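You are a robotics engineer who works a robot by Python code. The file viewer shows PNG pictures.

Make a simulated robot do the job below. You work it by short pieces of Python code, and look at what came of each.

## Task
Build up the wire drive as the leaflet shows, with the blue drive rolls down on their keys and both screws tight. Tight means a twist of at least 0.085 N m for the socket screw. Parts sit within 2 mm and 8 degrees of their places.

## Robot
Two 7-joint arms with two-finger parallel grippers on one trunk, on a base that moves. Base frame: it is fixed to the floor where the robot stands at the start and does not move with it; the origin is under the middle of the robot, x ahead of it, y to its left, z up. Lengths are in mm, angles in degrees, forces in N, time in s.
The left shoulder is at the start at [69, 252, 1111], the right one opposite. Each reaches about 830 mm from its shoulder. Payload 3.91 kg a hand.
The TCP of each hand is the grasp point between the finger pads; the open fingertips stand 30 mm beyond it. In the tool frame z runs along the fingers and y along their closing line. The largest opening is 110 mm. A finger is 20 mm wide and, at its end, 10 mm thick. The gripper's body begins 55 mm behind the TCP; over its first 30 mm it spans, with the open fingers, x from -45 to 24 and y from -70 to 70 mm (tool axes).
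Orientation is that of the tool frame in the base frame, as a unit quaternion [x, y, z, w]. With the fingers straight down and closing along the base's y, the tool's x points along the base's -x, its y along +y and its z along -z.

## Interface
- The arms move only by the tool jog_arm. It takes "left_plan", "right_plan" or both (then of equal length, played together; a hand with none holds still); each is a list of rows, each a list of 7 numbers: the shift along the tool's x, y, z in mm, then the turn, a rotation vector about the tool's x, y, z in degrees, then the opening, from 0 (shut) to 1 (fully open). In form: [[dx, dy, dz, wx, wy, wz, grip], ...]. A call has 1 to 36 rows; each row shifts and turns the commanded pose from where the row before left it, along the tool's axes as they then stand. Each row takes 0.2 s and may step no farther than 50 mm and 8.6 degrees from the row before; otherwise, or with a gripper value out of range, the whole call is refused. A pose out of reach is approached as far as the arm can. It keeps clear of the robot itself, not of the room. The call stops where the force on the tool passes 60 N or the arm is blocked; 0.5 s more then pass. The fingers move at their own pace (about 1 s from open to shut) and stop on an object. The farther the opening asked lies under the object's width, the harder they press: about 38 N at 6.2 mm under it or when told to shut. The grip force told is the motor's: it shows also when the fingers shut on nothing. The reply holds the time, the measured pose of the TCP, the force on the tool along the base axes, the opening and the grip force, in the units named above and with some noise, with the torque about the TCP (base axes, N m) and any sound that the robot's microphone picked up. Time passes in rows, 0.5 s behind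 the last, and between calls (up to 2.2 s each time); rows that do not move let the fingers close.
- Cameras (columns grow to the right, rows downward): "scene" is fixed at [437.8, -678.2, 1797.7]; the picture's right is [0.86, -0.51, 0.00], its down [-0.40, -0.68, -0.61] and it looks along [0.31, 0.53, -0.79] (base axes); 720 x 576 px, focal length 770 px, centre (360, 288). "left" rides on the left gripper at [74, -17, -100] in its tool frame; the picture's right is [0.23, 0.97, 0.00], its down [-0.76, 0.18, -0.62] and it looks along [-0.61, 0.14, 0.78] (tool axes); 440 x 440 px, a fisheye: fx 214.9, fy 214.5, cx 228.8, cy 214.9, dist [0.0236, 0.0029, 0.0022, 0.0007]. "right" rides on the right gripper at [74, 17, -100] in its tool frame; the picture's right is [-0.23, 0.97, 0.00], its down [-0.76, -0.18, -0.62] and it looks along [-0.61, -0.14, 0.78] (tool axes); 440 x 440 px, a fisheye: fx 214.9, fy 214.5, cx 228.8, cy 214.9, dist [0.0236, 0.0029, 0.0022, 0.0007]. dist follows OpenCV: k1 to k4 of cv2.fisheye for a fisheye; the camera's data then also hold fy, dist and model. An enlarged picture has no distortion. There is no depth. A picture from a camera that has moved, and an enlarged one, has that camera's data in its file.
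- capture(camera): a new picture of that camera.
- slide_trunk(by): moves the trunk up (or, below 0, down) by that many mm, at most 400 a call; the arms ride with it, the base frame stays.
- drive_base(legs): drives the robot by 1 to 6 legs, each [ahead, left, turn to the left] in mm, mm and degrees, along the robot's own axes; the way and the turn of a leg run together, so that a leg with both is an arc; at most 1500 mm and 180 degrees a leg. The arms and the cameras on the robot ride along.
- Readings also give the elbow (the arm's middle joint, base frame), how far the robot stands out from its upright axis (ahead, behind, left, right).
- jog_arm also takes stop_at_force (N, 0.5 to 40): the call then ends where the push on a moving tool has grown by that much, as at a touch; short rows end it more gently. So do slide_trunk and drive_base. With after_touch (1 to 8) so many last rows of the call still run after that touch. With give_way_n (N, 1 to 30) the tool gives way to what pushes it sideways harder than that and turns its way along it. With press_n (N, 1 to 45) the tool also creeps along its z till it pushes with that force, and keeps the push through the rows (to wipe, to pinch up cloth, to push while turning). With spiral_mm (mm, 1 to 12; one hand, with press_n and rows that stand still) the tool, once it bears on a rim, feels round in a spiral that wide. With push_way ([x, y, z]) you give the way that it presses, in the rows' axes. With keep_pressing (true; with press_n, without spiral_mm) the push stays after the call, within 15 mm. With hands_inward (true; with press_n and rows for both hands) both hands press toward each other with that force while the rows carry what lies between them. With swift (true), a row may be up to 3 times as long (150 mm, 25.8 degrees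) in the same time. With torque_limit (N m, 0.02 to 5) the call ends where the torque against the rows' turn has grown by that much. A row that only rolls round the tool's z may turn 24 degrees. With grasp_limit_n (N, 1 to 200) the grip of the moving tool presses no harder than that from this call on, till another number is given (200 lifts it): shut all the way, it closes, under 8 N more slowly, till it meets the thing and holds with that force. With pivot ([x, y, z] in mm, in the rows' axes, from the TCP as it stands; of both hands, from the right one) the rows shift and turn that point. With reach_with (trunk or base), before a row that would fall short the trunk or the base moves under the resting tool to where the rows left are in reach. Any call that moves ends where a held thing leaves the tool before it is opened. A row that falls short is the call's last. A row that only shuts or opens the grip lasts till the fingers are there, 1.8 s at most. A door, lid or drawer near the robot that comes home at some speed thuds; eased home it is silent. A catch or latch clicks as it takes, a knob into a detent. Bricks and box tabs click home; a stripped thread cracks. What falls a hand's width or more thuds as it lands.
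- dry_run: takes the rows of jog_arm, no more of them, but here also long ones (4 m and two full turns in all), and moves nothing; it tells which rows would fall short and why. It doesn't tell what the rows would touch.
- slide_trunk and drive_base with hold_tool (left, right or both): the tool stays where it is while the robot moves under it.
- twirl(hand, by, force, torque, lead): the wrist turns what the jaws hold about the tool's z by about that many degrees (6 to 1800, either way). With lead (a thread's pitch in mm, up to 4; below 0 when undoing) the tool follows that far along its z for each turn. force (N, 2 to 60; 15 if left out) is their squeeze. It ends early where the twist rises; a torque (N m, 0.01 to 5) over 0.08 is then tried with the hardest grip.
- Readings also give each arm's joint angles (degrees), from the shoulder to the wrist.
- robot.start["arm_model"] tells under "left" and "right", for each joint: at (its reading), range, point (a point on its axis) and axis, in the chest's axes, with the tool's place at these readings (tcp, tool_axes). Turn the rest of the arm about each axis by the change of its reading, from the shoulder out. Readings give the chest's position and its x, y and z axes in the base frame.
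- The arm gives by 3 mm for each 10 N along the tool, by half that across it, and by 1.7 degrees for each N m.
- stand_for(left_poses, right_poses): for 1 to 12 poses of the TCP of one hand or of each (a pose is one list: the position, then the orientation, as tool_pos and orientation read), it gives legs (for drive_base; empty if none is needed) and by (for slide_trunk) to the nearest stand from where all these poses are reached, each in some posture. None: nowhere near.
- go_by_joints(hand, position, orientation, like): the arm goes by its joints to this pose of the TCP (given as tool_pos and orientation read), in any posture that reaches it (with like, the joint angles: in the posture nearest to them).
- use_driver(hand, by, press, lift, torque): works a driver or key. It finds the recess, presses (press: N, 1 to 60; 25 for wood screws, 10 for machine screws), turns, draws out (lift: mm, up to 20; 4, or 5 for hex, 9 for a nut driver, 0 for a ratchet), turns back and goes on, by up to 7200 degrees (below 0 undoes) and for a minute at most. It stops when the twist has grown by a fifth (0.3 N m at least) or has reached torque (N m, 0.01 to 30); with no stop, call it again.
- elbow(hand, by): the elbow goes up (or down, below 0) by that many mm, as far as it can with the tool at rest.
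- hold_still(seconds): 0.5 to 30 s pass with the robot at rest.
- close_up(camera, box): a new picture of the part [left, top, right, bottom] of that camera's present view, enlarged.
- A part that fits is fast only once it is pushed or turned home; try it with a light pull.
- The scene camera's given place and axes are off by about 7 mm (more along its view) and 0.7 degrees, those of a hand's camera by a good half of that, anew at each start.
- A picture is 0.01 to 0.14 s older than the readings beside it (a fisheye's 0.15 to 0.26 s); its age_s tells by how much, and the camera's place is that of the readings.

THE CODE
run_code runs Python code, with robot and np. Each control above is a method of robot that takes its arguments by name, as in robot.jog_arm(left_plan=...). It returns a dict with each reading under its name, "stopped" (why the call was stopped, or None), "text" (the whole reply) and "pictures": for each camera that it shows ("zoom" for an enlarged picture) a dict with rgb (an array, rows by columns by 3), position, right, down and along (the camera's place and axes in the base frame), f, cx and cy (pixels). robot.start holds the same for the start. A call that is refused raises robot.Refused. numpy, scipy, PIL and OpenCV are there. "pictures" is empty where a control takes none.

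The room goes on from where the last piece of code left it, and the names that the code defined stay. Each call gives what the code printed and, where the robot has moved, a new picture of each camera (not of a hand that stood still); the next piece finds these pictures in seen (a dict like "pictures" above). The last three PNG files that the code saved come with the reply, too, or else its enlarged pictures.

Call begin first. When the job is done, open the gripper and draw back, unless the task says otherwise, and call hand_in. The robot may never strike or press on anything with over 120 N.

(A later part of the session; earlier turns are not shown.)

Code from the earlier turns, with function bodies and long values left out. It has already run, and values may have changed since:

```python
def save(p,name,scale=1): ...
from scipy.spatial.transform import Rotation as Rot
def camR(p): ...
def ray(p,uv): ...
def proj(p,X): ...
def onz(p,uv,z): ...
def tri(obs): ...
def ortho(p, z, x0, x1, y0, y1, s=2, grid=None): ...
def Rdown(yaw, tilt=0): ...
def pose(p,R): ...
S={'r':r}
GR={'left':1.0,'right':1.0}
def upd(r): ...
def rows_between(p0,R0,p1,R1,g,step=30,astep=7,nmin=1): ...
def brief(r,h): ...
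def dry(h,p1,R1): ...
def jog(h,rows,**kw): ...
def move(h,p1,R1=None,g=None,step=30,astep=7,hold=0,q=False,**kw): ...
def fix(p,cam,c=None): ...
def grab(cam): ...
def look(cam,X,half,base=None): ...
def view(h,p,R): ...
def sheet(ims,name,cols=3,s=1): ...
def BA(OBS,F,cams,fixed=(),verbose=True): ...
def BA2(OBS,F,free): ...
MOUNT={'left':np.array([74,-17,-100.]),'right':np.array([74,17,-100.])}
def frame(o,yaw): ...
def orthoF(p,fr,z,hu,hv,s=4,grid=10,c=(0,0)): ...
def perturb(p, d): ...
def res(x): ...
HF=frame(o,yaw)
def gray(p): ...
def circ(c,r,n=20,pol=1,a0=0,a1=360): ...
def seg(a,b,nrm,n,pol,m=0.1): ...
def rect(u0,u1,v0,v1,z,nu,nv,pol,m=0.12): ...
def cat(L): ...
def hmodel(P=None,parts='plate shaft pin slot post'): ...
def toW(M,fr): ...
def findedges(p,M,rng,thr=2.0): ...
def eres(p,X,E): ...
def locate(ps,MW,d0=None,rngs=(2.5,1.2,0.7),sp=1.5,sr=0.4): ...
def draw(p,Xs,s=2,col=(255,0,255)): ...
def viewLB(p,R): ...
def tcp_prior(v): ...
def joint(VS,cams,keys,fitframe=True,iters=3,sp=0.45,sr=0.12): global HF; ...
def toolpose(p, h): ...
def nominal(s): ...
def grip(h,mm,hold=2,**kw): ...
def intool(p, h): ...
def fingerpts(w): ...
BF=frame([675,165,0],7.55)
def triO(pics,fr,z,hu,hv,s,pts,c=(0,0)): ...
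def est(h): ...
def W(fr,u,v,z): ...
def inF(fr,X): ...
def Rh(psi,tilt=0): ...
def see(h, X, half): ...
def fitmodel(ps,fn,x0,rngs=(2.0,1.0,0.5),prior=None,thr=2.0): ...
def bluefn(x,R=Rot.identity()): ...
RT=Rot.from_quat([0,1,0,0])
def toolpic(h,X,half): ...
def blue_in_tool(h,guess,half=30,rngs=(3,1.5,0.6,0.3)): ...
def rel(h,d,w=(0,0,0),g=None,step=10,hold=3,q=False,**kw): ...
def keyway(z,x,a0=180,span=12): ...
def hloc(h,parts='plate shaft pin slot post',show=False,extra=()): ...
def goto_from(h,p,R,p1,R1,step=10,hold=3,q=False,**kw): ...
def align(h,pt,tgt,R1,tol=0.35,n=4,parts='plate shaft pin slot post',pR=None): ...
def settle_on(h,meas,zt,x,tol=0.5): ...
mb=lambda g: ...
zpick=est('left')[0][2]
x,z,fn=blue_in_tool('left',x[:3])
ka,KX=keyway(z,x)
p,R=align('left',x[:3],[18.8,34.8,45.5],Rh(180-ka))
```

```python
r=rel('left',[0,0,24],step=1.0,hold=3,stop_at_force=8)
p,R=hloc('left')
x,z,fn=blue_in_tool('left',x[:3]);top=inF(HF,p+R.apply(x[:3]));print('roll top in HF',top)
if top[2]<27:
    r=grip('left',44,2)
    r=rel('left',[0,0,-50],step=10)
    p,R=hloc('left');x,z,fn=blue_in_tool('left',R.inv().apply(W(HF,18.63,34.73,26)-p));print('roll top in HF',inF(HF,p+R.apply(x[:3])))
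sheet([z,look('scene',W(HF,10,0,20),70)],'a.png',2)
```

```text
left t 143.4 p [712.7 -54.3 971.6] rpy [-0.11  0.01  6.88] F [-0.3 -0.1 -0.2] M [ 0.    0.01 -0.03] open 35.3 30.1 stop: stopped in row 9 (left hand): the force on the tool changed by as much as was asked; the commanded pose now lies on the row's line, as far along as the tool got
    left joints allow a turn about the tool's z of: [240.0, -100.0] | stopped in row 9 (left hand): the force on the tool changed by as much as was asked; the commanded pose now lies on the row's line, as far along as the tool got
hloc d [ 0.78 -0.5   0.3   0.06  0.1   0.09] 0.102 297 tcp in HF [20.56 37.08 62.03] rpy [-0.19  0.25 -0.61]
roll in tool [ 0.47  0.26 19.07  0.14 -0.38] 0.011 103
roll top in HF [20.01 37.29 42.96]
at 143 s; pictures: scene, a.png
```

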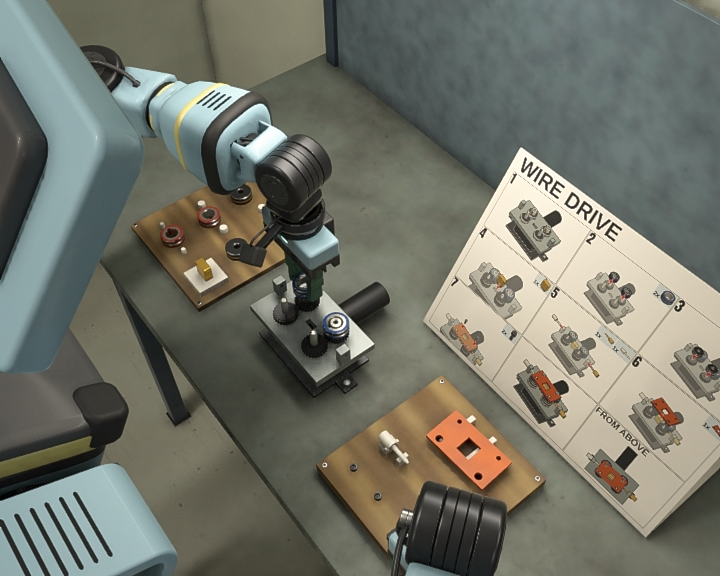

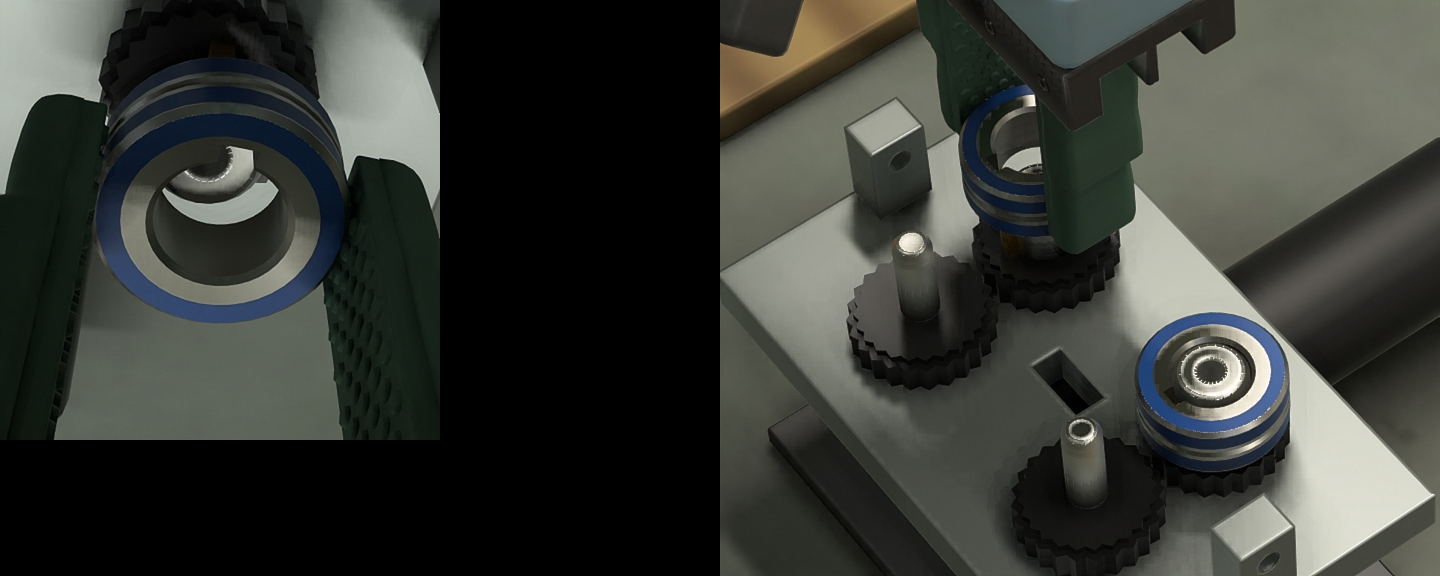

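```python
def descend(h,pt,uv,R1,z_engaged,z_free,tol=0.6,force=6,parts='plate shaft pin slot post',dz=3.0,tries=8):
    # bring pt down to z_engaged (HF) in short steps, re-aligning while above z_free
    for i in range(tries):
        p,R=hloc(h,parts);q=inF(HF,p+R.apply(pt));e=q[:2]-np.array(uv);print('  at',q,'err',e)
        if q[2]<=z_engaged: return p,R,True
        if np.hypot(*e)>tol and q[2]>z_free-0.7:
            goto_from(h,p,R,W(HF,uv[0],uv[1],max(q[2],z_free+1.0))-R1.apply(pt),R1,q=True)
        else:
            r=rel(h,[0,0,dz+max(0,q[2]-z_free)],step=1.0,hold=2,stop_at_force=force)
    return p,R,False
r=rel('left',[0,0,-1.5],q=True)
p,R,ok=descend('left',x[:3],[18.8,34.8],Rh(180-ka),41,43)
if ok:
    r=rel('left',[0,0,19],step=1.0,hold=3,stop_at_force=8)
    p,R=hloc('left')
    x,z,fn=blue_in_tool('left',x[:3]);top=inF(HF,p+R.apply(x[:3]));print('roll top in HF',top)
sheet([z,look('scene',W(HF,10,0,20),70)],'a.png',2)
```

```text
hloc d [ 0.44 -0.1   0.46  0.05  0.13  0.  ] 0.093 295 tcp in HF [20.56 37.37 62.65] rpy [-0.13  0.23 -0.58]
  at [20.01 37.59 43.58] err [1.21 2.79]
hloc d [ 0.24 -0.11  0.21 -0.    0.07  0.02] 0.077 294 tcp in HF [19.04 35.13 62.69] rpy [ 0.28 -0.08  0.26]
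  at [18.59 35.48 43.63] err [-0.21  0.68]
hloc d [ 0.31 -0.85  0.89  0.06  0.11  0.1 ] 0.094 296 tcp in HF [19.29 33.84 63.5 ] rpy [-0.15  0.23 -0.29]
  at [18.75 34.06 44.43] err [-0.05 -0.74]
hloc d [ 0.25  0.01 -0.31  0.07  0.08 -0.05] 0.079 293 tcp in HF [19.89 34.7  64.08] rpy [-0.15  0.21 -0.26]
  at [19.35 34.91 45.01] err [0.55 0.11]
left t 148.7 p [712.3 -58.  968.9] rpy [ 0.22 -0.13  7.34] F [-0.97  0.2   0.09] M [0.02 0.1  0.01] open 35.3 30.0 stop: None
    left joints allow a turn about the tool's z of: [240.0, -100.0]
hloc d [ 0.01 -0.25  0.17  0.11  0.06 -0.02] 0.084 298 tcp in HF [19.47 34.33 59.51] rpy [ 0.29 -0.06 -0.26]
  at [19.02 34.69 40.45] err [ 0.22 -0.11]
left t 152.9 p [712.1 -57.5 953.4] rpy [ 0.23 -0.01  7.22] F [ 1.   0.5 -0.2] M [0.02 0.03 0.03] open 35.3 29.7 stop: stopped in row 18 (left hand): the force on the tool changed by as much as was asked; the commanded pose now lies on the row's line, as far along as the tool got
    left joints allow a turn about the tool's z of: [240.0, -100.0] | stopped in row 18 (left hand): the force on the tool changed by as much as was asked; the commanded pose now lies on the row's line, as far along as the tool got
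hloc d [ 0.39 -0.65  1.36  0.09  0.1  -0.03] 0.14 292 tcp in HF [19.18 34.21 45.33] rpy [ 0.34  0.1  -0.29]
roll in tool [ 0.52  0.28 18.91  0.18 -0.27] 0.012 110
roll top in HF [18.63 34.61 26.42]
at 153 s; pictures: scene, left, a.png
```

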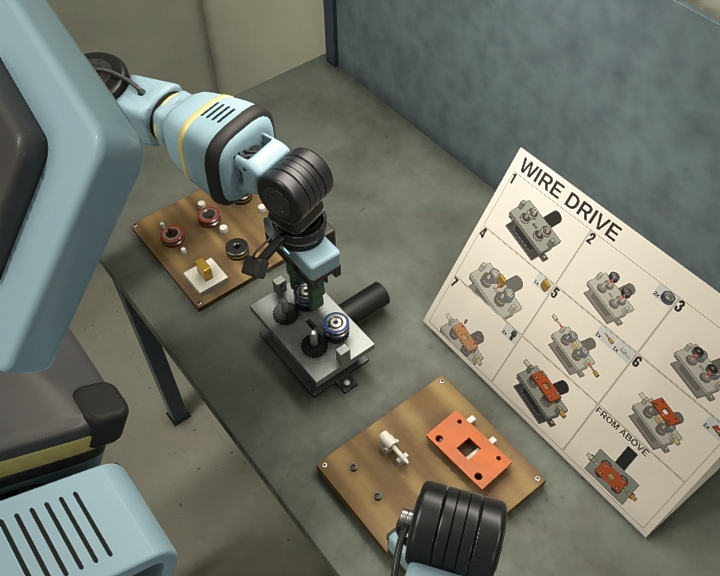

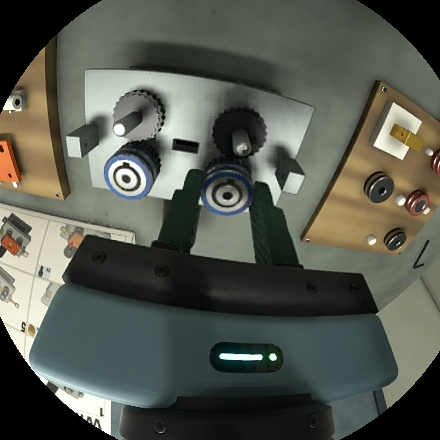

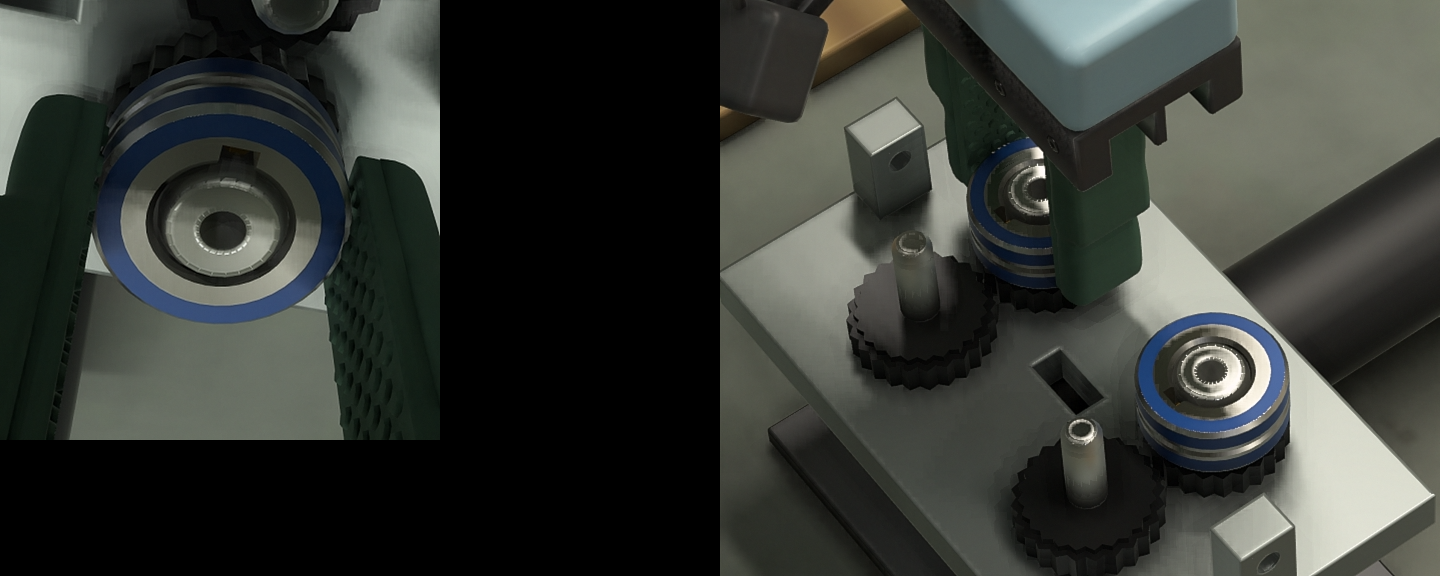

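```python
r=grip('left',44,2)
r=rel('left',[0,0,-50],step=10)
p,R=hloc('left');x,z,fn=blue_in_tool('left',R.inv().apply(W(HF,18.63,34.73,26)-p));print('roll top in HF',inF(HF,p+R.apply(x[:3])))
GR['left']=52/110
move('left',W(BF,-2.4,-46,1000),Rh(0),q=True)
r=move('left',W(BF,-2.4,-46,920),Rh(0),hold=3)
z2=see('left',W(BF,-2.4,-46,877),30)
sheet([z,z2,orthoF(z2,BF,877.3,22,22,10,5,(-2,-46))],'a.png',3,1.3)
```

```text
left t 153.8 p [711.8 -57.4 953.4] rpy [-0.14 -0.45  7.22] F [-0.07  0.05 -0.12] M [0.01 0.04 0.  ] open 44.2 0.0 stop: None
    left joints allow a turn about the tool's z of: [240.0, -100.0]
left t 155.5 p [ 710.8  -58.2 1005.5] rpy [-0.14 -0.45  7.22] F [ 0.19  0.1  -0.17] M [ 0.01  0.01 -0.01] open 44.2 0.1 stop: None
    left joints allow a turn about the tool's z of: [240.0, -100.0]
hloc d [-0.24 -0.36 -0.67 -0.    0.01  0.04] 0.072 324 tcp in HF [17.92 34.41 95.65] rpy [-0.04 -0.4  -0.36]
roll in tool [-0.35  0.25 69.48 -0.06  0.27] 0.014 103
roll top in HF [18.76 34.6  26.18]
left t 158.6 p [679.5 117.9 919.5] rpy [0.12 0.11 7.8 ] F [ 0.13  0.2  -0.03] M [ 0.02 -0.04 -0.02] open 52.1 0.0 stop: None
    left joints allow a turn about the tool's z of: [230.0, -110.0]
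at 159 s; pictures: scene, left, a.png
```

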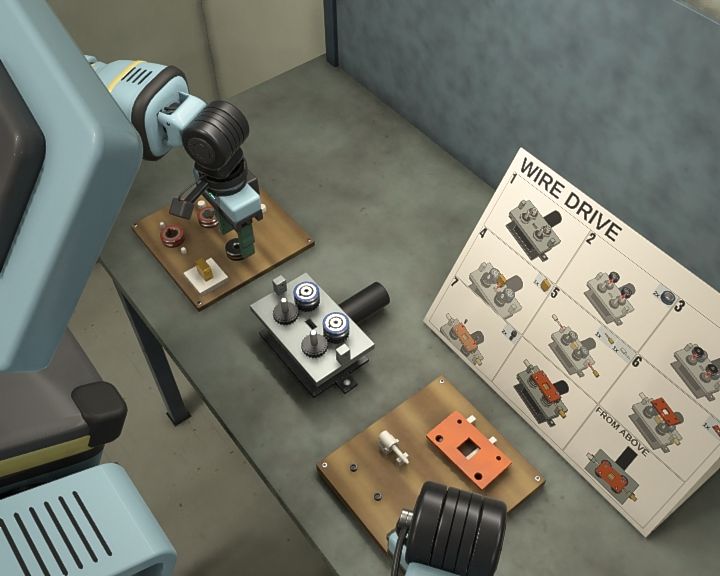

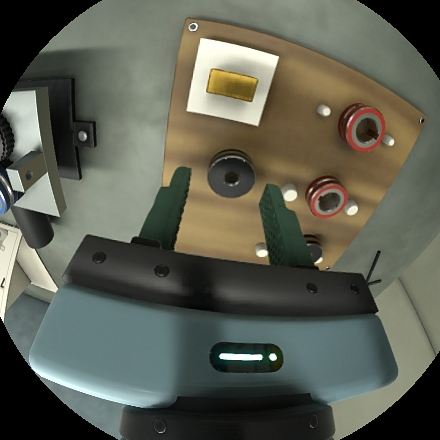

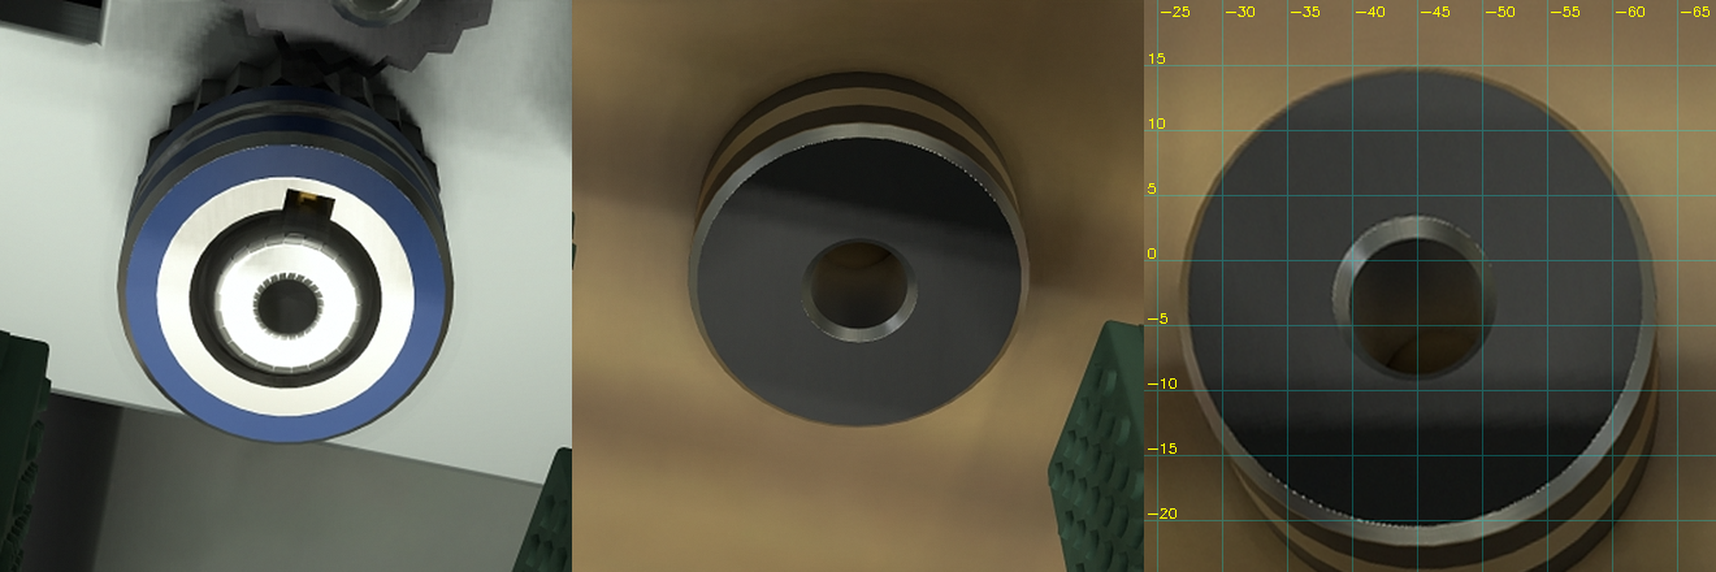

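```python
def multistart(z,fn,x0,offs,prior,rngs=(0.8,0.4,0.25),tol=0.08,thr=1.0):
    best=[]
    for o in offs:
        x=np.array(x0,float);x[:len(o)]+=o
        try: x,m,n=fitmodel([z],fn,x,rngs,prior=prior,thr=thr)
        except Exception as ex: continue
        M=fn(x);E=findedges(z,M,0.2,thr);best.append((int((np.abs(eres(z,M[0],E))<tol).sum()),x))
    n,x=max(best,key=lambda b:b[0]);return x,n,len(fn(x)[0])
def black_in_tool(h,guess,span=1.0,zs=(0,)):
    z=toolpic(h,guess,28)
    fn=lambda x:toW(cat([circ([0,0,0],17.5,80,0),circ([0,0,0],x[5],40,0)]),(np.array(x[:3]),Rot.from_rotvec(np.radians([x[3],x[4],0]))*RT))
    g=np.arange(-span,span+.01,1.0);dv=np.array(guess)-MOUNT[h];dv=dv/dv[2]
    x,n,N=multistart(z,fn,[*guess,0,0,6.3],[np.array([a,b,0])+c*dv for a in g for b in g for c in zs],[30,30,30,1,1,.2]);print('black in tool',x,n,N)
    return x,z,fn
p,R=est('left')
x,z,fn=black_in_tool('left',R.inv().apply(W(BF,-2.8,-44.8,877.3)-p));im0=draw(z,fn(x)[0],1)
mk=lambda g:black_in_tool('left',g,2,(-2,0,2))[0]
x=settle_on('left',mk,19,x,0.8)
r=grip('left',0,2,grasp_limit_n=30)
r=rel('left',[0,0,-40],step=10)
x,z,fn=black_in_tool('left',[x[0],0.25,x[2]],1,(-2,0,2))
sheet([im0,draw(z,fn(x)[0],1)],'a.png',2,1.5)
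```

```text
black in tool [ 0.83  3.76 41.93 -0.42 -0.72  6.33] 98 120
left t 161.3 p [676.2 123.6 898. ] rpy [0.02 0.23 7.8 ] F [-0.07 -0.23  0.14] M [ 0.    0.02 -0.01] open 52.1 0.2 stop: None
    left joints allow a turn about the tool's z of: [230.0, -110.0]
black in tool [-1.46 -2.37 21.53  0.01 -0.5   6.35] 110 120
black in tool [ 0.73 -0.97 21.61  0.14 -0.45  6.34] 113 120
left t 163.6 p [678.  122.6 898.2] rpy [0.02 0.23 7.8 ] F [-0.06 -0.1   0.02] M [-0.02 -0.02 -0.02] open 36.1 28.2 stop: None
    left joints allow a turn about the tool's z of: [230.0, -110.0]
left t 165.1 p [678.8 121.5 937.4] rpy [0.02 0.23 7.8 ] F [ 0.15 -0.1  -1.2 ] M [ 0.02 -0.01  0.01] open 36.1 28.5 stop: None
    left joints allow a turn about the tool's z of: [230.0, -110.0]
black in tool [ 0.64  0.39 21.5   0.23 -0.48  6.34] 96 120
at 165 s; pictures: scene, left, a.png
```

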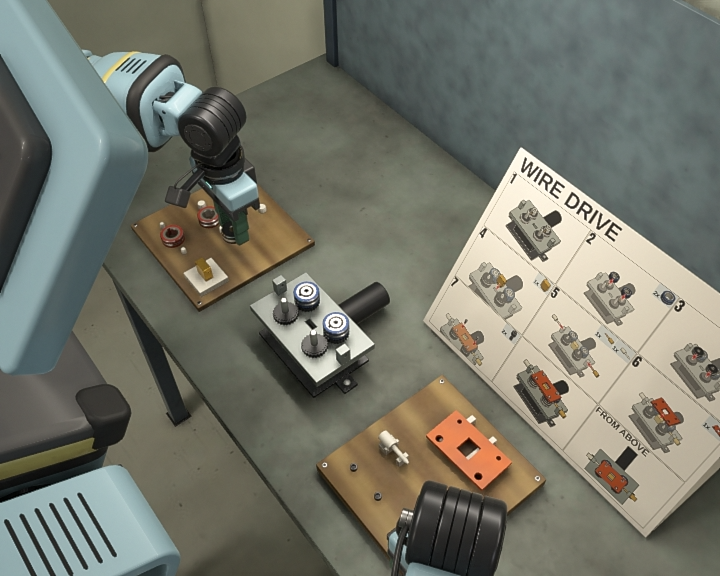

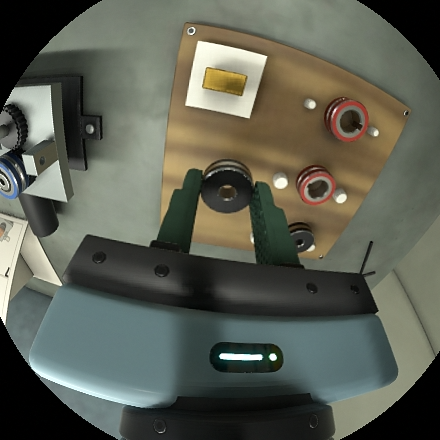

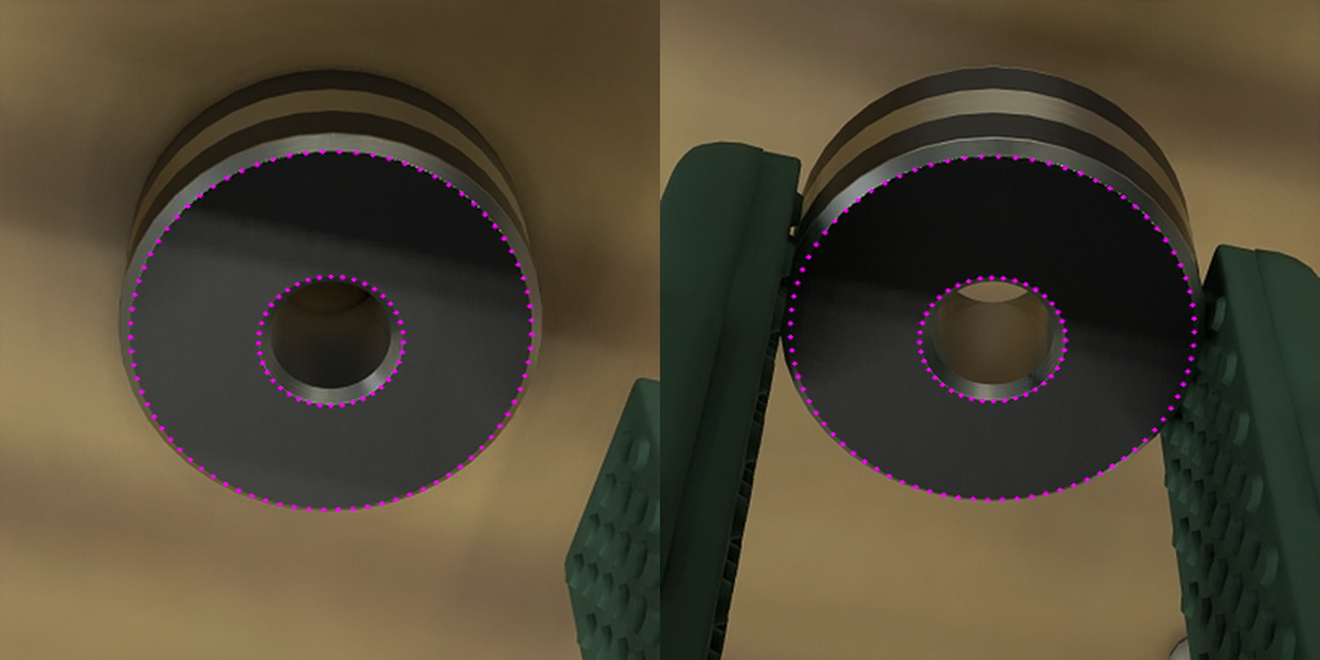

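```python
def place_black(x,v):
    p,R=est('left');move('left',[p[0],p[1],1010],R,q=True)
    move('left',W(HF,-18.6,v,100),Rh(0),q=True)
    r=move('left',W(HF,-18.6+x[0],v,80),Rh(0),hold=3)
    x,z,fn=black_in_tool('left',x[:3])
    p,R=align('left',x[:3],[-18.7,v,54.0],Rh(0),tol=0.6)
    p,R,ok=descend('left',x[:3],[-18.7,v],Rh(0),49.5,52.3)
    if ok:
        q=inF(HF,p+R.apply(x[:3]))
        r=rel('left',[0,0,q[2]-26+4],step=1.0,hold=3,stop_at_force=8)
        p,R=hloc('left')
        x,z,fn=black_in_tool('left',x[:3]);top=inF(HF,p+R.apply(x[:3]));print('roll top in HF',top)
    sheet([draw(z,fn(x)[0],1),look('scene',W(HF,0,0,20),70)],'a.png',2)
    return x
x=place_black(x,-34.7)
```

```text
left t 169.2 p [ 684.6 -132.1  990.5] rpy [-0.24 -0.21  7.34] F [ 0.2  -0.13 -1.34] M [ 0.03  0.   -0.02] open 36.1 28.7 stop: None
    left joints allow a turn about the tool's z of: [250.0, -90.0]
black in tool [ 0.68  0.38 21.34 -0.5  -0.44  6.1 ] 76 120
hloc d [ 0.68  0.18  1.27 -0.14  0.04 -0.14] 0.06 197 tcp in HF [-18.37 -35.94  81.8 ] rpy [-0.3  -0.03 -0.39]
  err [-0.33 -0.97  6.46] 0.5
hloc d [ 0.8   0.75  0.17 -0.14  0.12 -0.01] 0.063 222 tcp in HF [-17.62 -33.77  75.6 ] rpy [-0.32 -0.03  0.17]
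  err [0.41 1.19 0.26] 0.36
hloc d [ 0.45  1.27 -0.52 -0.18  0.04 -0.08] 0.074 220 tcp in HF [-17.86 -35.89  76.17] rpy [0.39 0.02 0.12]
  err [ 0.16 -0.66  0.83] 0.41
hloc d [ 0.12  0.71  0.6  -0.1   0.05  0.04] 0.071 217 tcp in HF [-17.96 -34.3   74.87] rpy [-0.02  0.34 -0.41]
  err [-0.07  0.78 -0.46] 0.53
hloc d [ 0.07  0.54  0.62 -0.23  0.06  0.02] 0.075 208 tcp in HF [-17.61 -34.37  75.4 ] rpy [ 0.02 -0.41  0.11]
  err [0.56 0.72 0.05] 0.42
hloc d [ 0.11  0.47  0.58 -0.22  0.06  0.03] 0.082 222 tcp in HF [-17.6  -34.4   75.36] rpy [ 0.04 -0.4   0.11]
  at [-18.13 -34.01  54.02] err [0.57 0.69]
hloc d [ 0.35  0.71 -0.2  -0.2   0.02 -0.06] 0.077 216 tcp in HF [-18.63 -34.35  74.71] rpy [-0.35 -0.06  0.12]
  at [-19.28 -34.1   53.37] err [-0.58  0.6 ]
hloc d [ 0.34  1.12  0.73 -0.13  0.14 -0.1 ] 0.075 227 tcp in HF [-17.72 -35.47  74.64] rpy [0.34 0.11 0.13]
  at [-18.44 -34.96  53.3 ] err [ 0.26 -0.26]
left t 176.5 p [ 686.2 -133.7  981.4] rpy [ 0.56 -0.15  7.8 ] F [-0.14  0.36 -0.38] M [0.02 0.05 0.  ] open 36.1 28.2 stop: None
    left joints allow a turn about the tool's z of: [250.0, -90.0]
hloc d [-0.24  1.33  0.2  -0.2   0.03 -0.03] 0.054 222 tcp in HF [-17.13 -36.46  72.31] rpy [0.36 0.   0.12]
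  at [-17.81 -35.94  50.98] err [ 0.89 -1.24]
left t 177.7 p [ 684.2 -133.   977.6] rpy [ 0.69 -0.05  7.68] F [0.09 2.57 0.1 ] M [0.11 0.01 0.  ] open 36.1 28.3 stop: None
    left joints allow a turn about the tool's z of: [250.0, -90.0]
hloc d [ 0.45  1.07  0.81 -0.29  0.12 -0.07] 0.101 231 tcp in HF [-17.47 -35.69  68.66] rpy [0.64 0.11 0.14]
  at [-18.19 -35.07  47.33] err [ 0.51 -0.37]
left t 183.6 p [ 684.2 -134.   956.7] rpy [ 0.45 -0.14  7.68] F [ 0.2  0.5 -0.6] M [ 0.03 -0.01 -0.01] open 36.1 28.3 stop: stopped in row 27 (left hand): the force on the tool changed by as much as was asked; the commanded pose now lies on the row's line, as far along as the tool got
    left joints allow a turn about the tool's z of: [250.0, -90.0] | stopped in row 27 (left hand): the force on the tool changed by as much as was asked; the commanded pose now lies on the row's line, as far along as the tool got
hloc d [ 1.11  1.45 -0.22  0.03  0.18 -0.14] 0.083 226 tcp in HF [-17.43 -35.47  46.5 ] rpy [0.42 0.13 0.09]
black in tool [ 0.66  0.49 21.35  0.17 -0.7   6.24] 73 120
roll top in HF [-18.13 -34.83  25.16]
at 184 s; pictures: scene, left, a.png
```

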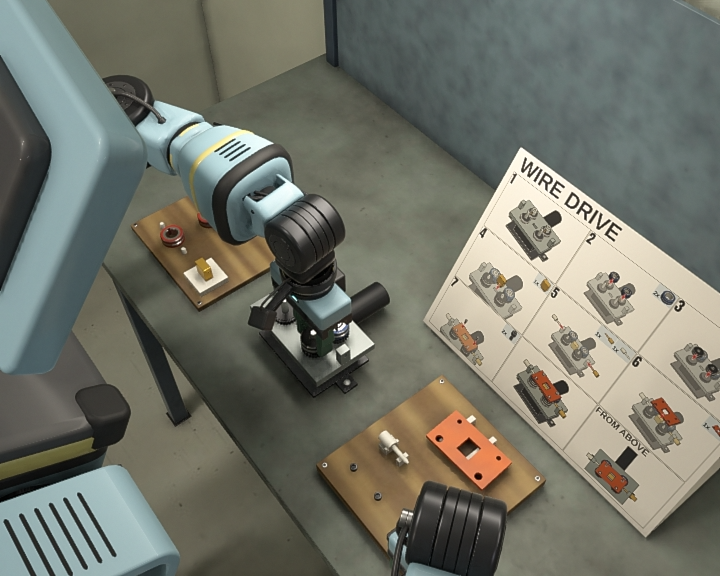

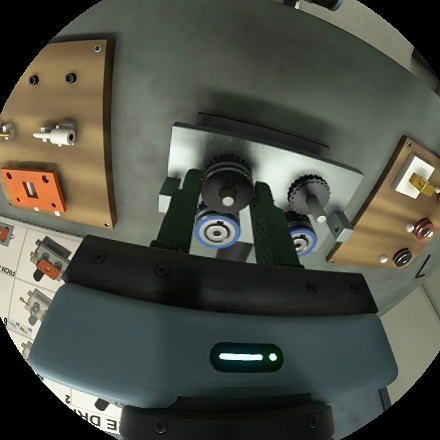

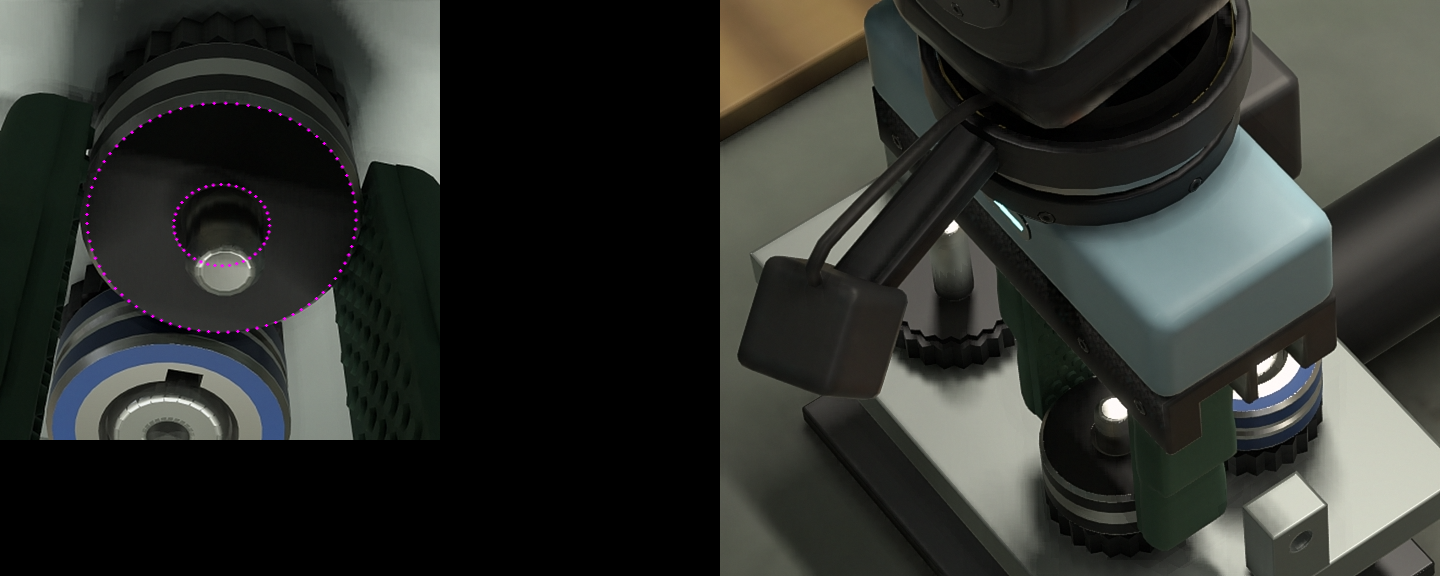

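```python
r=grip('left',44,2)
r=rel('left',[0,0,-55],step=10)
GR['left']=52/110
move('left',W(BF,68,53.5,1005),Rh(-115),q=True)
r=move('left',W(BF,68,53.5,920),Rh(-115),hold=3)
p,R=est('left')
x,z,fn=black_in_tool('left',R.inv().apply(W(BF,68,53.5,877.3)-p),3);print(inF(BF,p+R.apply(x[:3])))
sheet([draw(z,fn(x)[0],1)],'a.png',2,1.5)
```

```text
left t 184.5 p [ 684.5 -134.3  956.8] rpy [ 0.45 -0.14  7.68] F [-0.15  0.26 -0.28] M [ 0.01 -0.01  0.02] open 44.2 0.1 stop: None
    left joints allow a turn about the tool's z of: [250.0, -90.0]
left t 186.4 p [ 684.1 -134.8 1011.1] rpy [ 0.46 -0.03  7.68] F [-0.1   0.05 -0.28] M [ 0.01  0.01 -0.01] open 44.2 0.1 stop: None
    left joints allow a turn about the tool's z of: [250.0, -90.0]
left t 191.5 p [733.5 228.4 918.7] rpy [   0.      0.   -107.41] F [-0.13 -0.22 -0.28] M [-0.04 -0.01  0.  ] open 52.1 0.1 stop: None
    left joints allow a turn about the tool's z of: [90.0, -240.0]
black in tool [ 1.01  1.72 42.06 -0.13 -0.17  6.37] 96 120
[ 68.86  54.01 876.58]
at 192 s; pictures: scene, left, a.png
```

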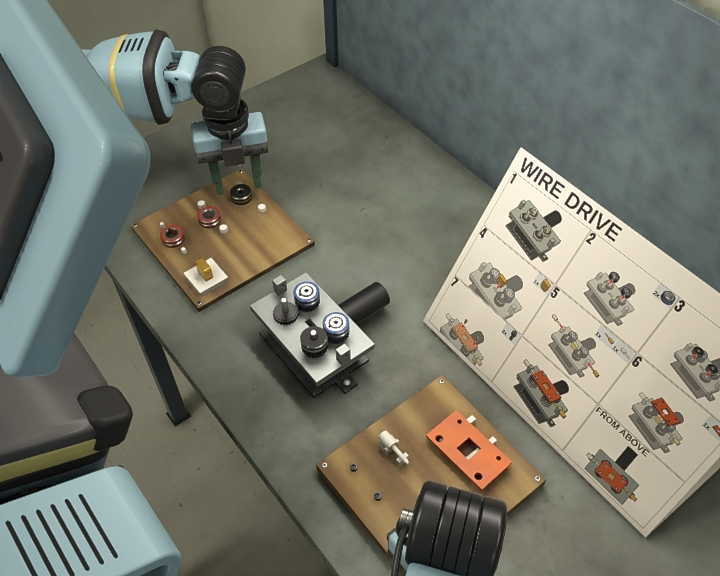

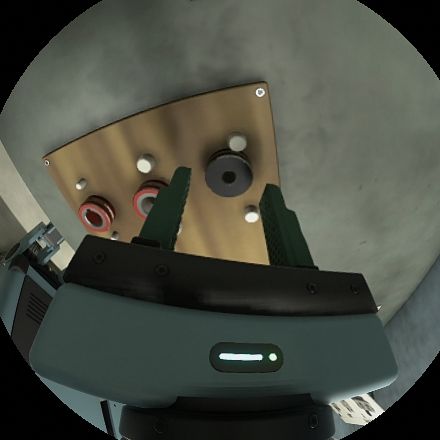

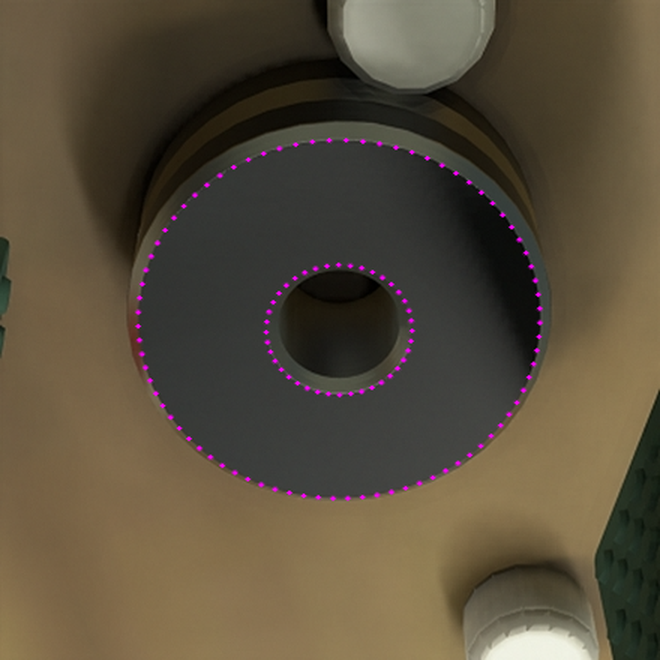

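```python
x=settle_on('left',mk,19.5,x,0.9)
r=grip('left',0,2,grasp_limit_n=30)
r=rel('left',[0,0,-40],step=8)
x,z,fn=black_in_tool('left',[x[0],0.3,x[2]],1,(-2,0,2))
assert 34<r['left_opening']<38
x=place_black(x,34.7)
```

```text
left t 194.2 p [735.2 227.2 897.1] rpy [   0.      0.   -107.41] F [ 0.   -0.1   0.09] M [-0.01  0.01 -0.03] open 52.1 0.0 stop: None
    left joints allow a turn about the tool's z of: [90.0, -240.0]
black in tool [ 0.63 -1.23 20.52 -0.3  -0.2   6.35] 94 120
black in tool [-0.5  -0.5  20.53 -0.24 -0.17  6.34] 96 120
left t 196.5 p [735.8 229.9 895.6] rpy [   0.      0.   -107.41] F [ 0.11 -0.16  0.08] M [ 0.    0.   -0.02] open 36.2 28.8 stop: None
    left joints allow a turn about the tool's z of: [90.0, -240.0]
left t 198.2 p [734.8 228.8 936.1] rpy [   0.      0.   -107.41] F [-0.07 -0.28 -1.06] M [0.04 0.01 0.03] open 36.2 28.9 stop: None
    left joints allow a turn about the tool's z of: [90.0, -240.0]
black in tool [-0.62  0.4  20.64 -0.26 -0.23  6.32] 89 120
left t 204.0 p [674.3 -60.9 988.3] rpy [0.14 0.34 7.22] F [-0.08 -0.02 -1.34] M [-0.01  0.    0.02] open 36.2 28.6 stop: None
    left joints allow a turn about the tool's z of: [250.0, -90.0]
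black in tool [-0.51  0.38 20.31 -0.32 -0.24  6.09] 72 120
hloc d [ 0.82 -1.22  0.98 -0.01 -0.05 -0.01] 0.07 214 tcp in HF [-17.97  35.52  79.13] rpy [ 0.12  0.41 -0.11]
  err [1.1  1.24 4.82] 0.44
hloc d [-0.38  0.31 -0.1   0.07  0.19  0.05] 0.06 239 tcp in HF [-18.4   34.33  73.67] rpy [-0.13  0.16 -0.14]
  err [ 0.76 -0.04 -0.64] 0.25
hloc d [ 0.99  0.17 -0.42  0.19  0.1   0.12] 0.056 227 tcp in HF [-19.78  34.02  74.62] rpy [ 0.31 -0.23  0.42]
  err [-0.49 -0.18  0.31] 0.58
hloc d [ 1.04  0.25 -0.4   0.18  0.11  0.1 ] 0.058 227 tcp in HF [-19.75  34.05  74.62] rpy [ 0.3  -0.22  0.4 ]
  at [-19.17  34.54  54.31] err [-0.47 -0.16]
left t 207.6 p [672.6 -64.1 980.9] rpy [ 0.09 -0.35  8.02] F [0.3  0.01 4.15] M [ 0.05 -0.02  0.01] open 36.2 28.8 stop: None
    left joints allow a turn about the tool's z of: [250.0, -90.0]
hloc d [ 0.34  0.29 -0.21  0.05  0.17  0.06] 0.073 216 tcp in HF [-20.67  34.24  71.64] rpy [ 0.18 -0.24  0.33]
  at [-20.07  34.69  51.33] err [-1.37 -0.01]
left t 208.8 p [672.5 -64.2 980.9] rpy [ 0.19 -0.59  7.91] F [0.16 1.99 8.94] M [ 0.08 -0.1   0.02] open 36.2 29.2 stop: None
    left joints allow a turn about the tool's z of: [250.0, -90.0]
hloc d [ 0.86  0.05 -0.19 -0.    0.11 -0.01] 0.076 238 tcp in HF [-20.83  34.11  71.57] rpy [ 0.28 -0.51  0.41]
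  at [-20.14  34.59  51.26] err [-1.44 -0.11]
left t 210.0 p [670.8 -62.8 978.2] rpy [ 0.19 -0.59  7.79] F [-2.32  1.41 11.48] M [ 0.03  0.   -0.02] open 36.2 29.1 stop: None
    left joints allow a turn about the tool's z of: [250.0, -90.0]
hloc d [ 1.03 -0.82  0.29  0.    0.18 -0.04] 0.08 231 tcp in HF [-21.77  34.04  69.85] rpy [ 0.19 -0.41  0.27]
  at [-21.11  34.49  49.54] err [-2.41 -0.21]
left t 211.2 p [673.6 -61.7 973.8] rpy [ 0.09 -0.35  7.91] F [-0.2  0.   0.2] M [0.   0.06 0.02] open 36.2 29.2 stop: stopped in row 4 (left hand): the force on the tool changed by as much as was asked; the commanded pose now lies on the row's line, as far along as the tool got
    left joints allow a turn about the tool's z of: [250.0, -90.0] | stopped in row 4 (left hand): the force on the tool changed by as much as was asked; the commanded pose now lies on the row's line, as far along as the tool got
hloc d [ 0.61 -1.12 -0.04  0.03  0.11  0.09] 0.076 231 tcp in HF [-20.25  34.25  64.07] rpy [ 0.27 -0.18  0.38]
  at [-19.68  34.73  43.76] err [-0.98  0.03]
left t 212.8 p [673.7 -61.8 973.8] rpy [ 0.22 -0.13  7.91] F [-2.8  1.7  0.3] M [ 0.05  0.13 -0.04] open 36.2 28.5 stop: stopped in row 5 (left hand): the force on the tool changed by as much as was asked; the commanded pose now lies on the row's line, as far along as the tool got
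    left joints allow a turn about the tool's z of: [250.0, -90.0] | stopped in row 5 (left hand): the force on the tool changed by as much as was asked; the commanded pose now lies on the row's line, as far along as the tool got
hloc d [ 0.03 -1.34  0.22  0.03  0.11  0.05] 0.081 235 tcp in HF [-20.05  34.18  63.94] rpy [0.37 0.04 0.37]
black in tool [  0.9    0.4   19.13  -0.35 -11.81   6.28] 82 120
roll top in HF [-20.96  34.7   44.81]
at 213 s; pictures: scene, left, a.png
```

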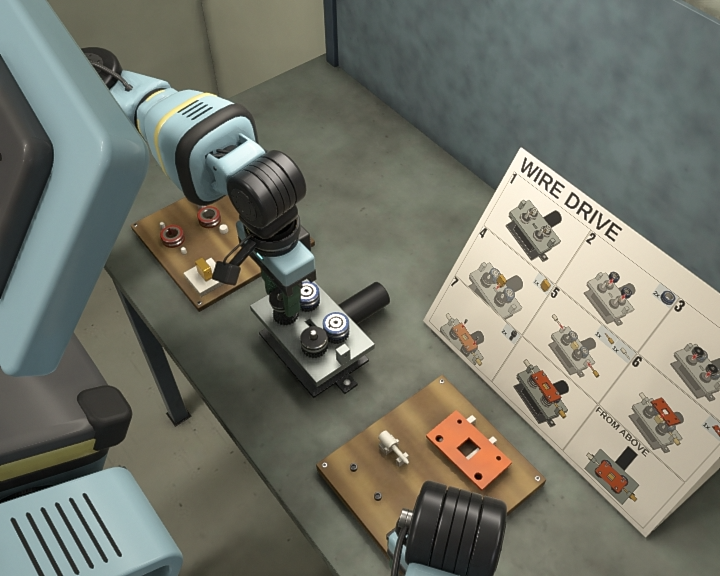

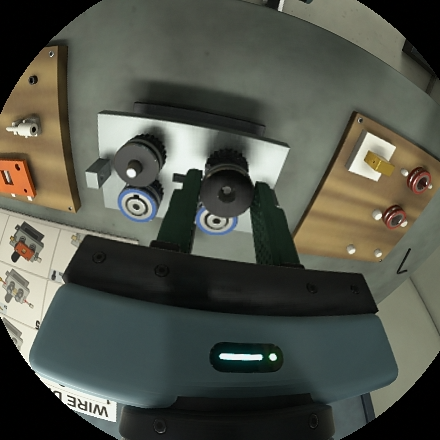

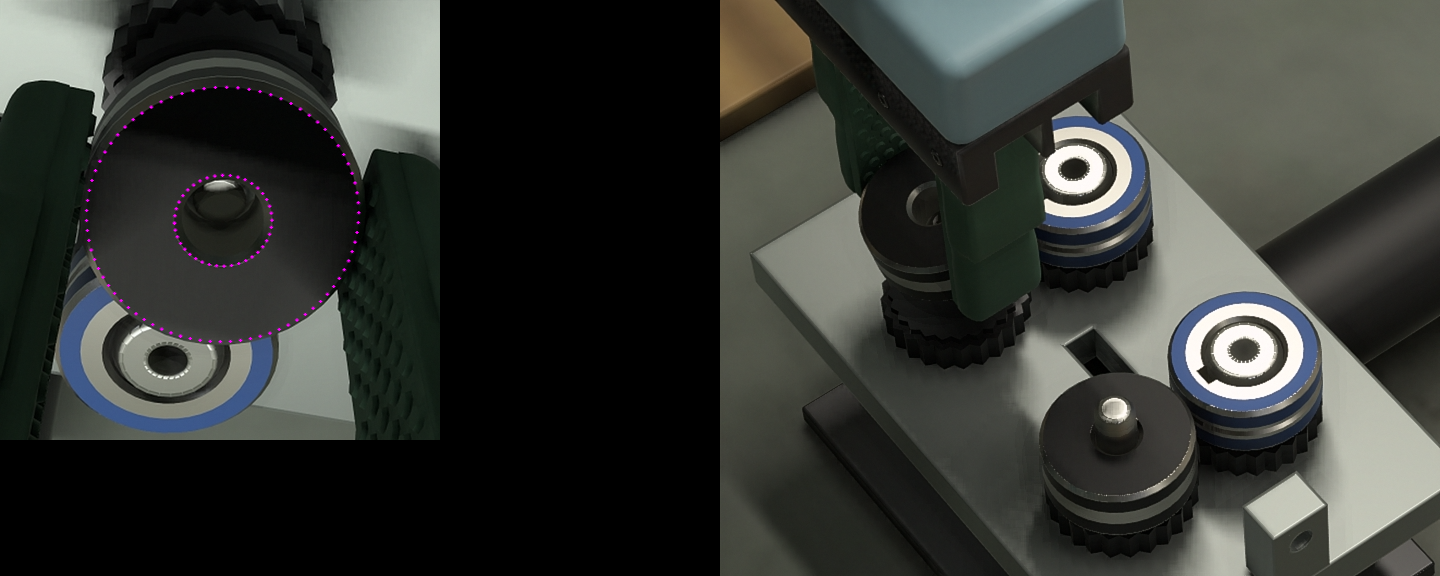

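```python
def path_rows(poses,g):
    rows=[]
    for (p0,R0),(p1,R1) in zip(poses[:-1],poses[1:]):
        rows.append([*map(float,R0.inv().apply(p1-p0)),*map(float,np.degrees((R0.inv()*R1).as_rotvec())),float(g)])
    return rows
def black_fit(h,x0):
    z=toolpic(h,x0[:3],28)
    fn=lambda x:toW(cat([circ([0,0,0],17.5,80,0),circ([0,0,0],x[5],40,0)]),(np.array(x[:3]),Rot.from_rotvec(np.radians([x[3],x[4],0]))*RT))
    x,n,N=multistart(z,fn,x0,[np.array([a,0,c,0,t]) for a in (-1,0,1) for c in (-1,0,1) for t in (-4,0,4,8)],[30,30,30,1,6,.1]);print('black in tool',x,n,N)
    return x,z,fn
x,z,fn=black_fit('left',np.array([0.9,0.4,19.13,-0.35,-11.8,6.3]))
p,R=hloc('left')
Ro=Rot.from_rotvec(np.radians([x[3],x[4],0]));piv=x[:3]+Ro.apply([0,0,12]);print('pivot',inF(HF,p+R.apply(piv)))
R1=Rh(0)*Ro.inv();Pw=p+R.apply(piv);P1=W(HF,-18.6,34.7,inF(HF,Pw)[2]+0.5)
poses=[]
for t in np.linspace(0,1,9):
    Rt=R*Rot.from_rotvec((R.inv()*R1).as_rotvec()*t);poses.append((Pw+(P1-Pw)*t-Rt.apply(piv),Rt))
r=jog('left',path_rows(poses,0)+[[0,0,0,0,0,0,0]]*3,stop_at_force=12);brief(r,'left')
x,z,fn=black_fit('left',x);p,R=hloc('left')
print('top',inF(HF,p+R.apply(x[:3])),'tilt',(HF[1].inv()*R*Rot.from_rotvec(np.radians([x[3],x[4],0]))*RT).as_euler('xyz',degrees=True))
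sheet([draw(z,fn(x)[0],1),look('scene',W(HF,0,0,20),70)],'a.png',2)
```

```text
black in tool [  0.91   0.38  19.1   -0.39 -11.69   6.27] 86 120
hloc d [ 0.07 -1.21  0.26  0.    0.13  0.05] 0.085 236 tcp in HF [-20.03  34.25  63.95] rpy [0.35 0.07 0.36]
pivot [-18.55  34.91  33.09]
left t 215.1 p [679.  -62.3 974.6] rpy [-0.55 11.08  7.44] F [ 0.89  2.06 -1.41] M [ 0.05 -0.05  0.  ] open 36.2 29.0 stop: None
    left joints allow a turn about the tool's z of: [240.0, -100.0]
black in tool [  0.9    0.39  19.08  -0.3  -11.81   6.34] 112 120
hloc d [ 0.95 -0.68 -0.3   0.09 -0.01  0.03] 0.096 247 tcp in HF [-13.99  34.32  64.85] rpy [-0.47 11.09 -0.08]
top [-18.54  34.55  46.3 ] tilt [-0.17 -0.73 -0.01]
at 215 s; pictures: scene, left, a.png
```

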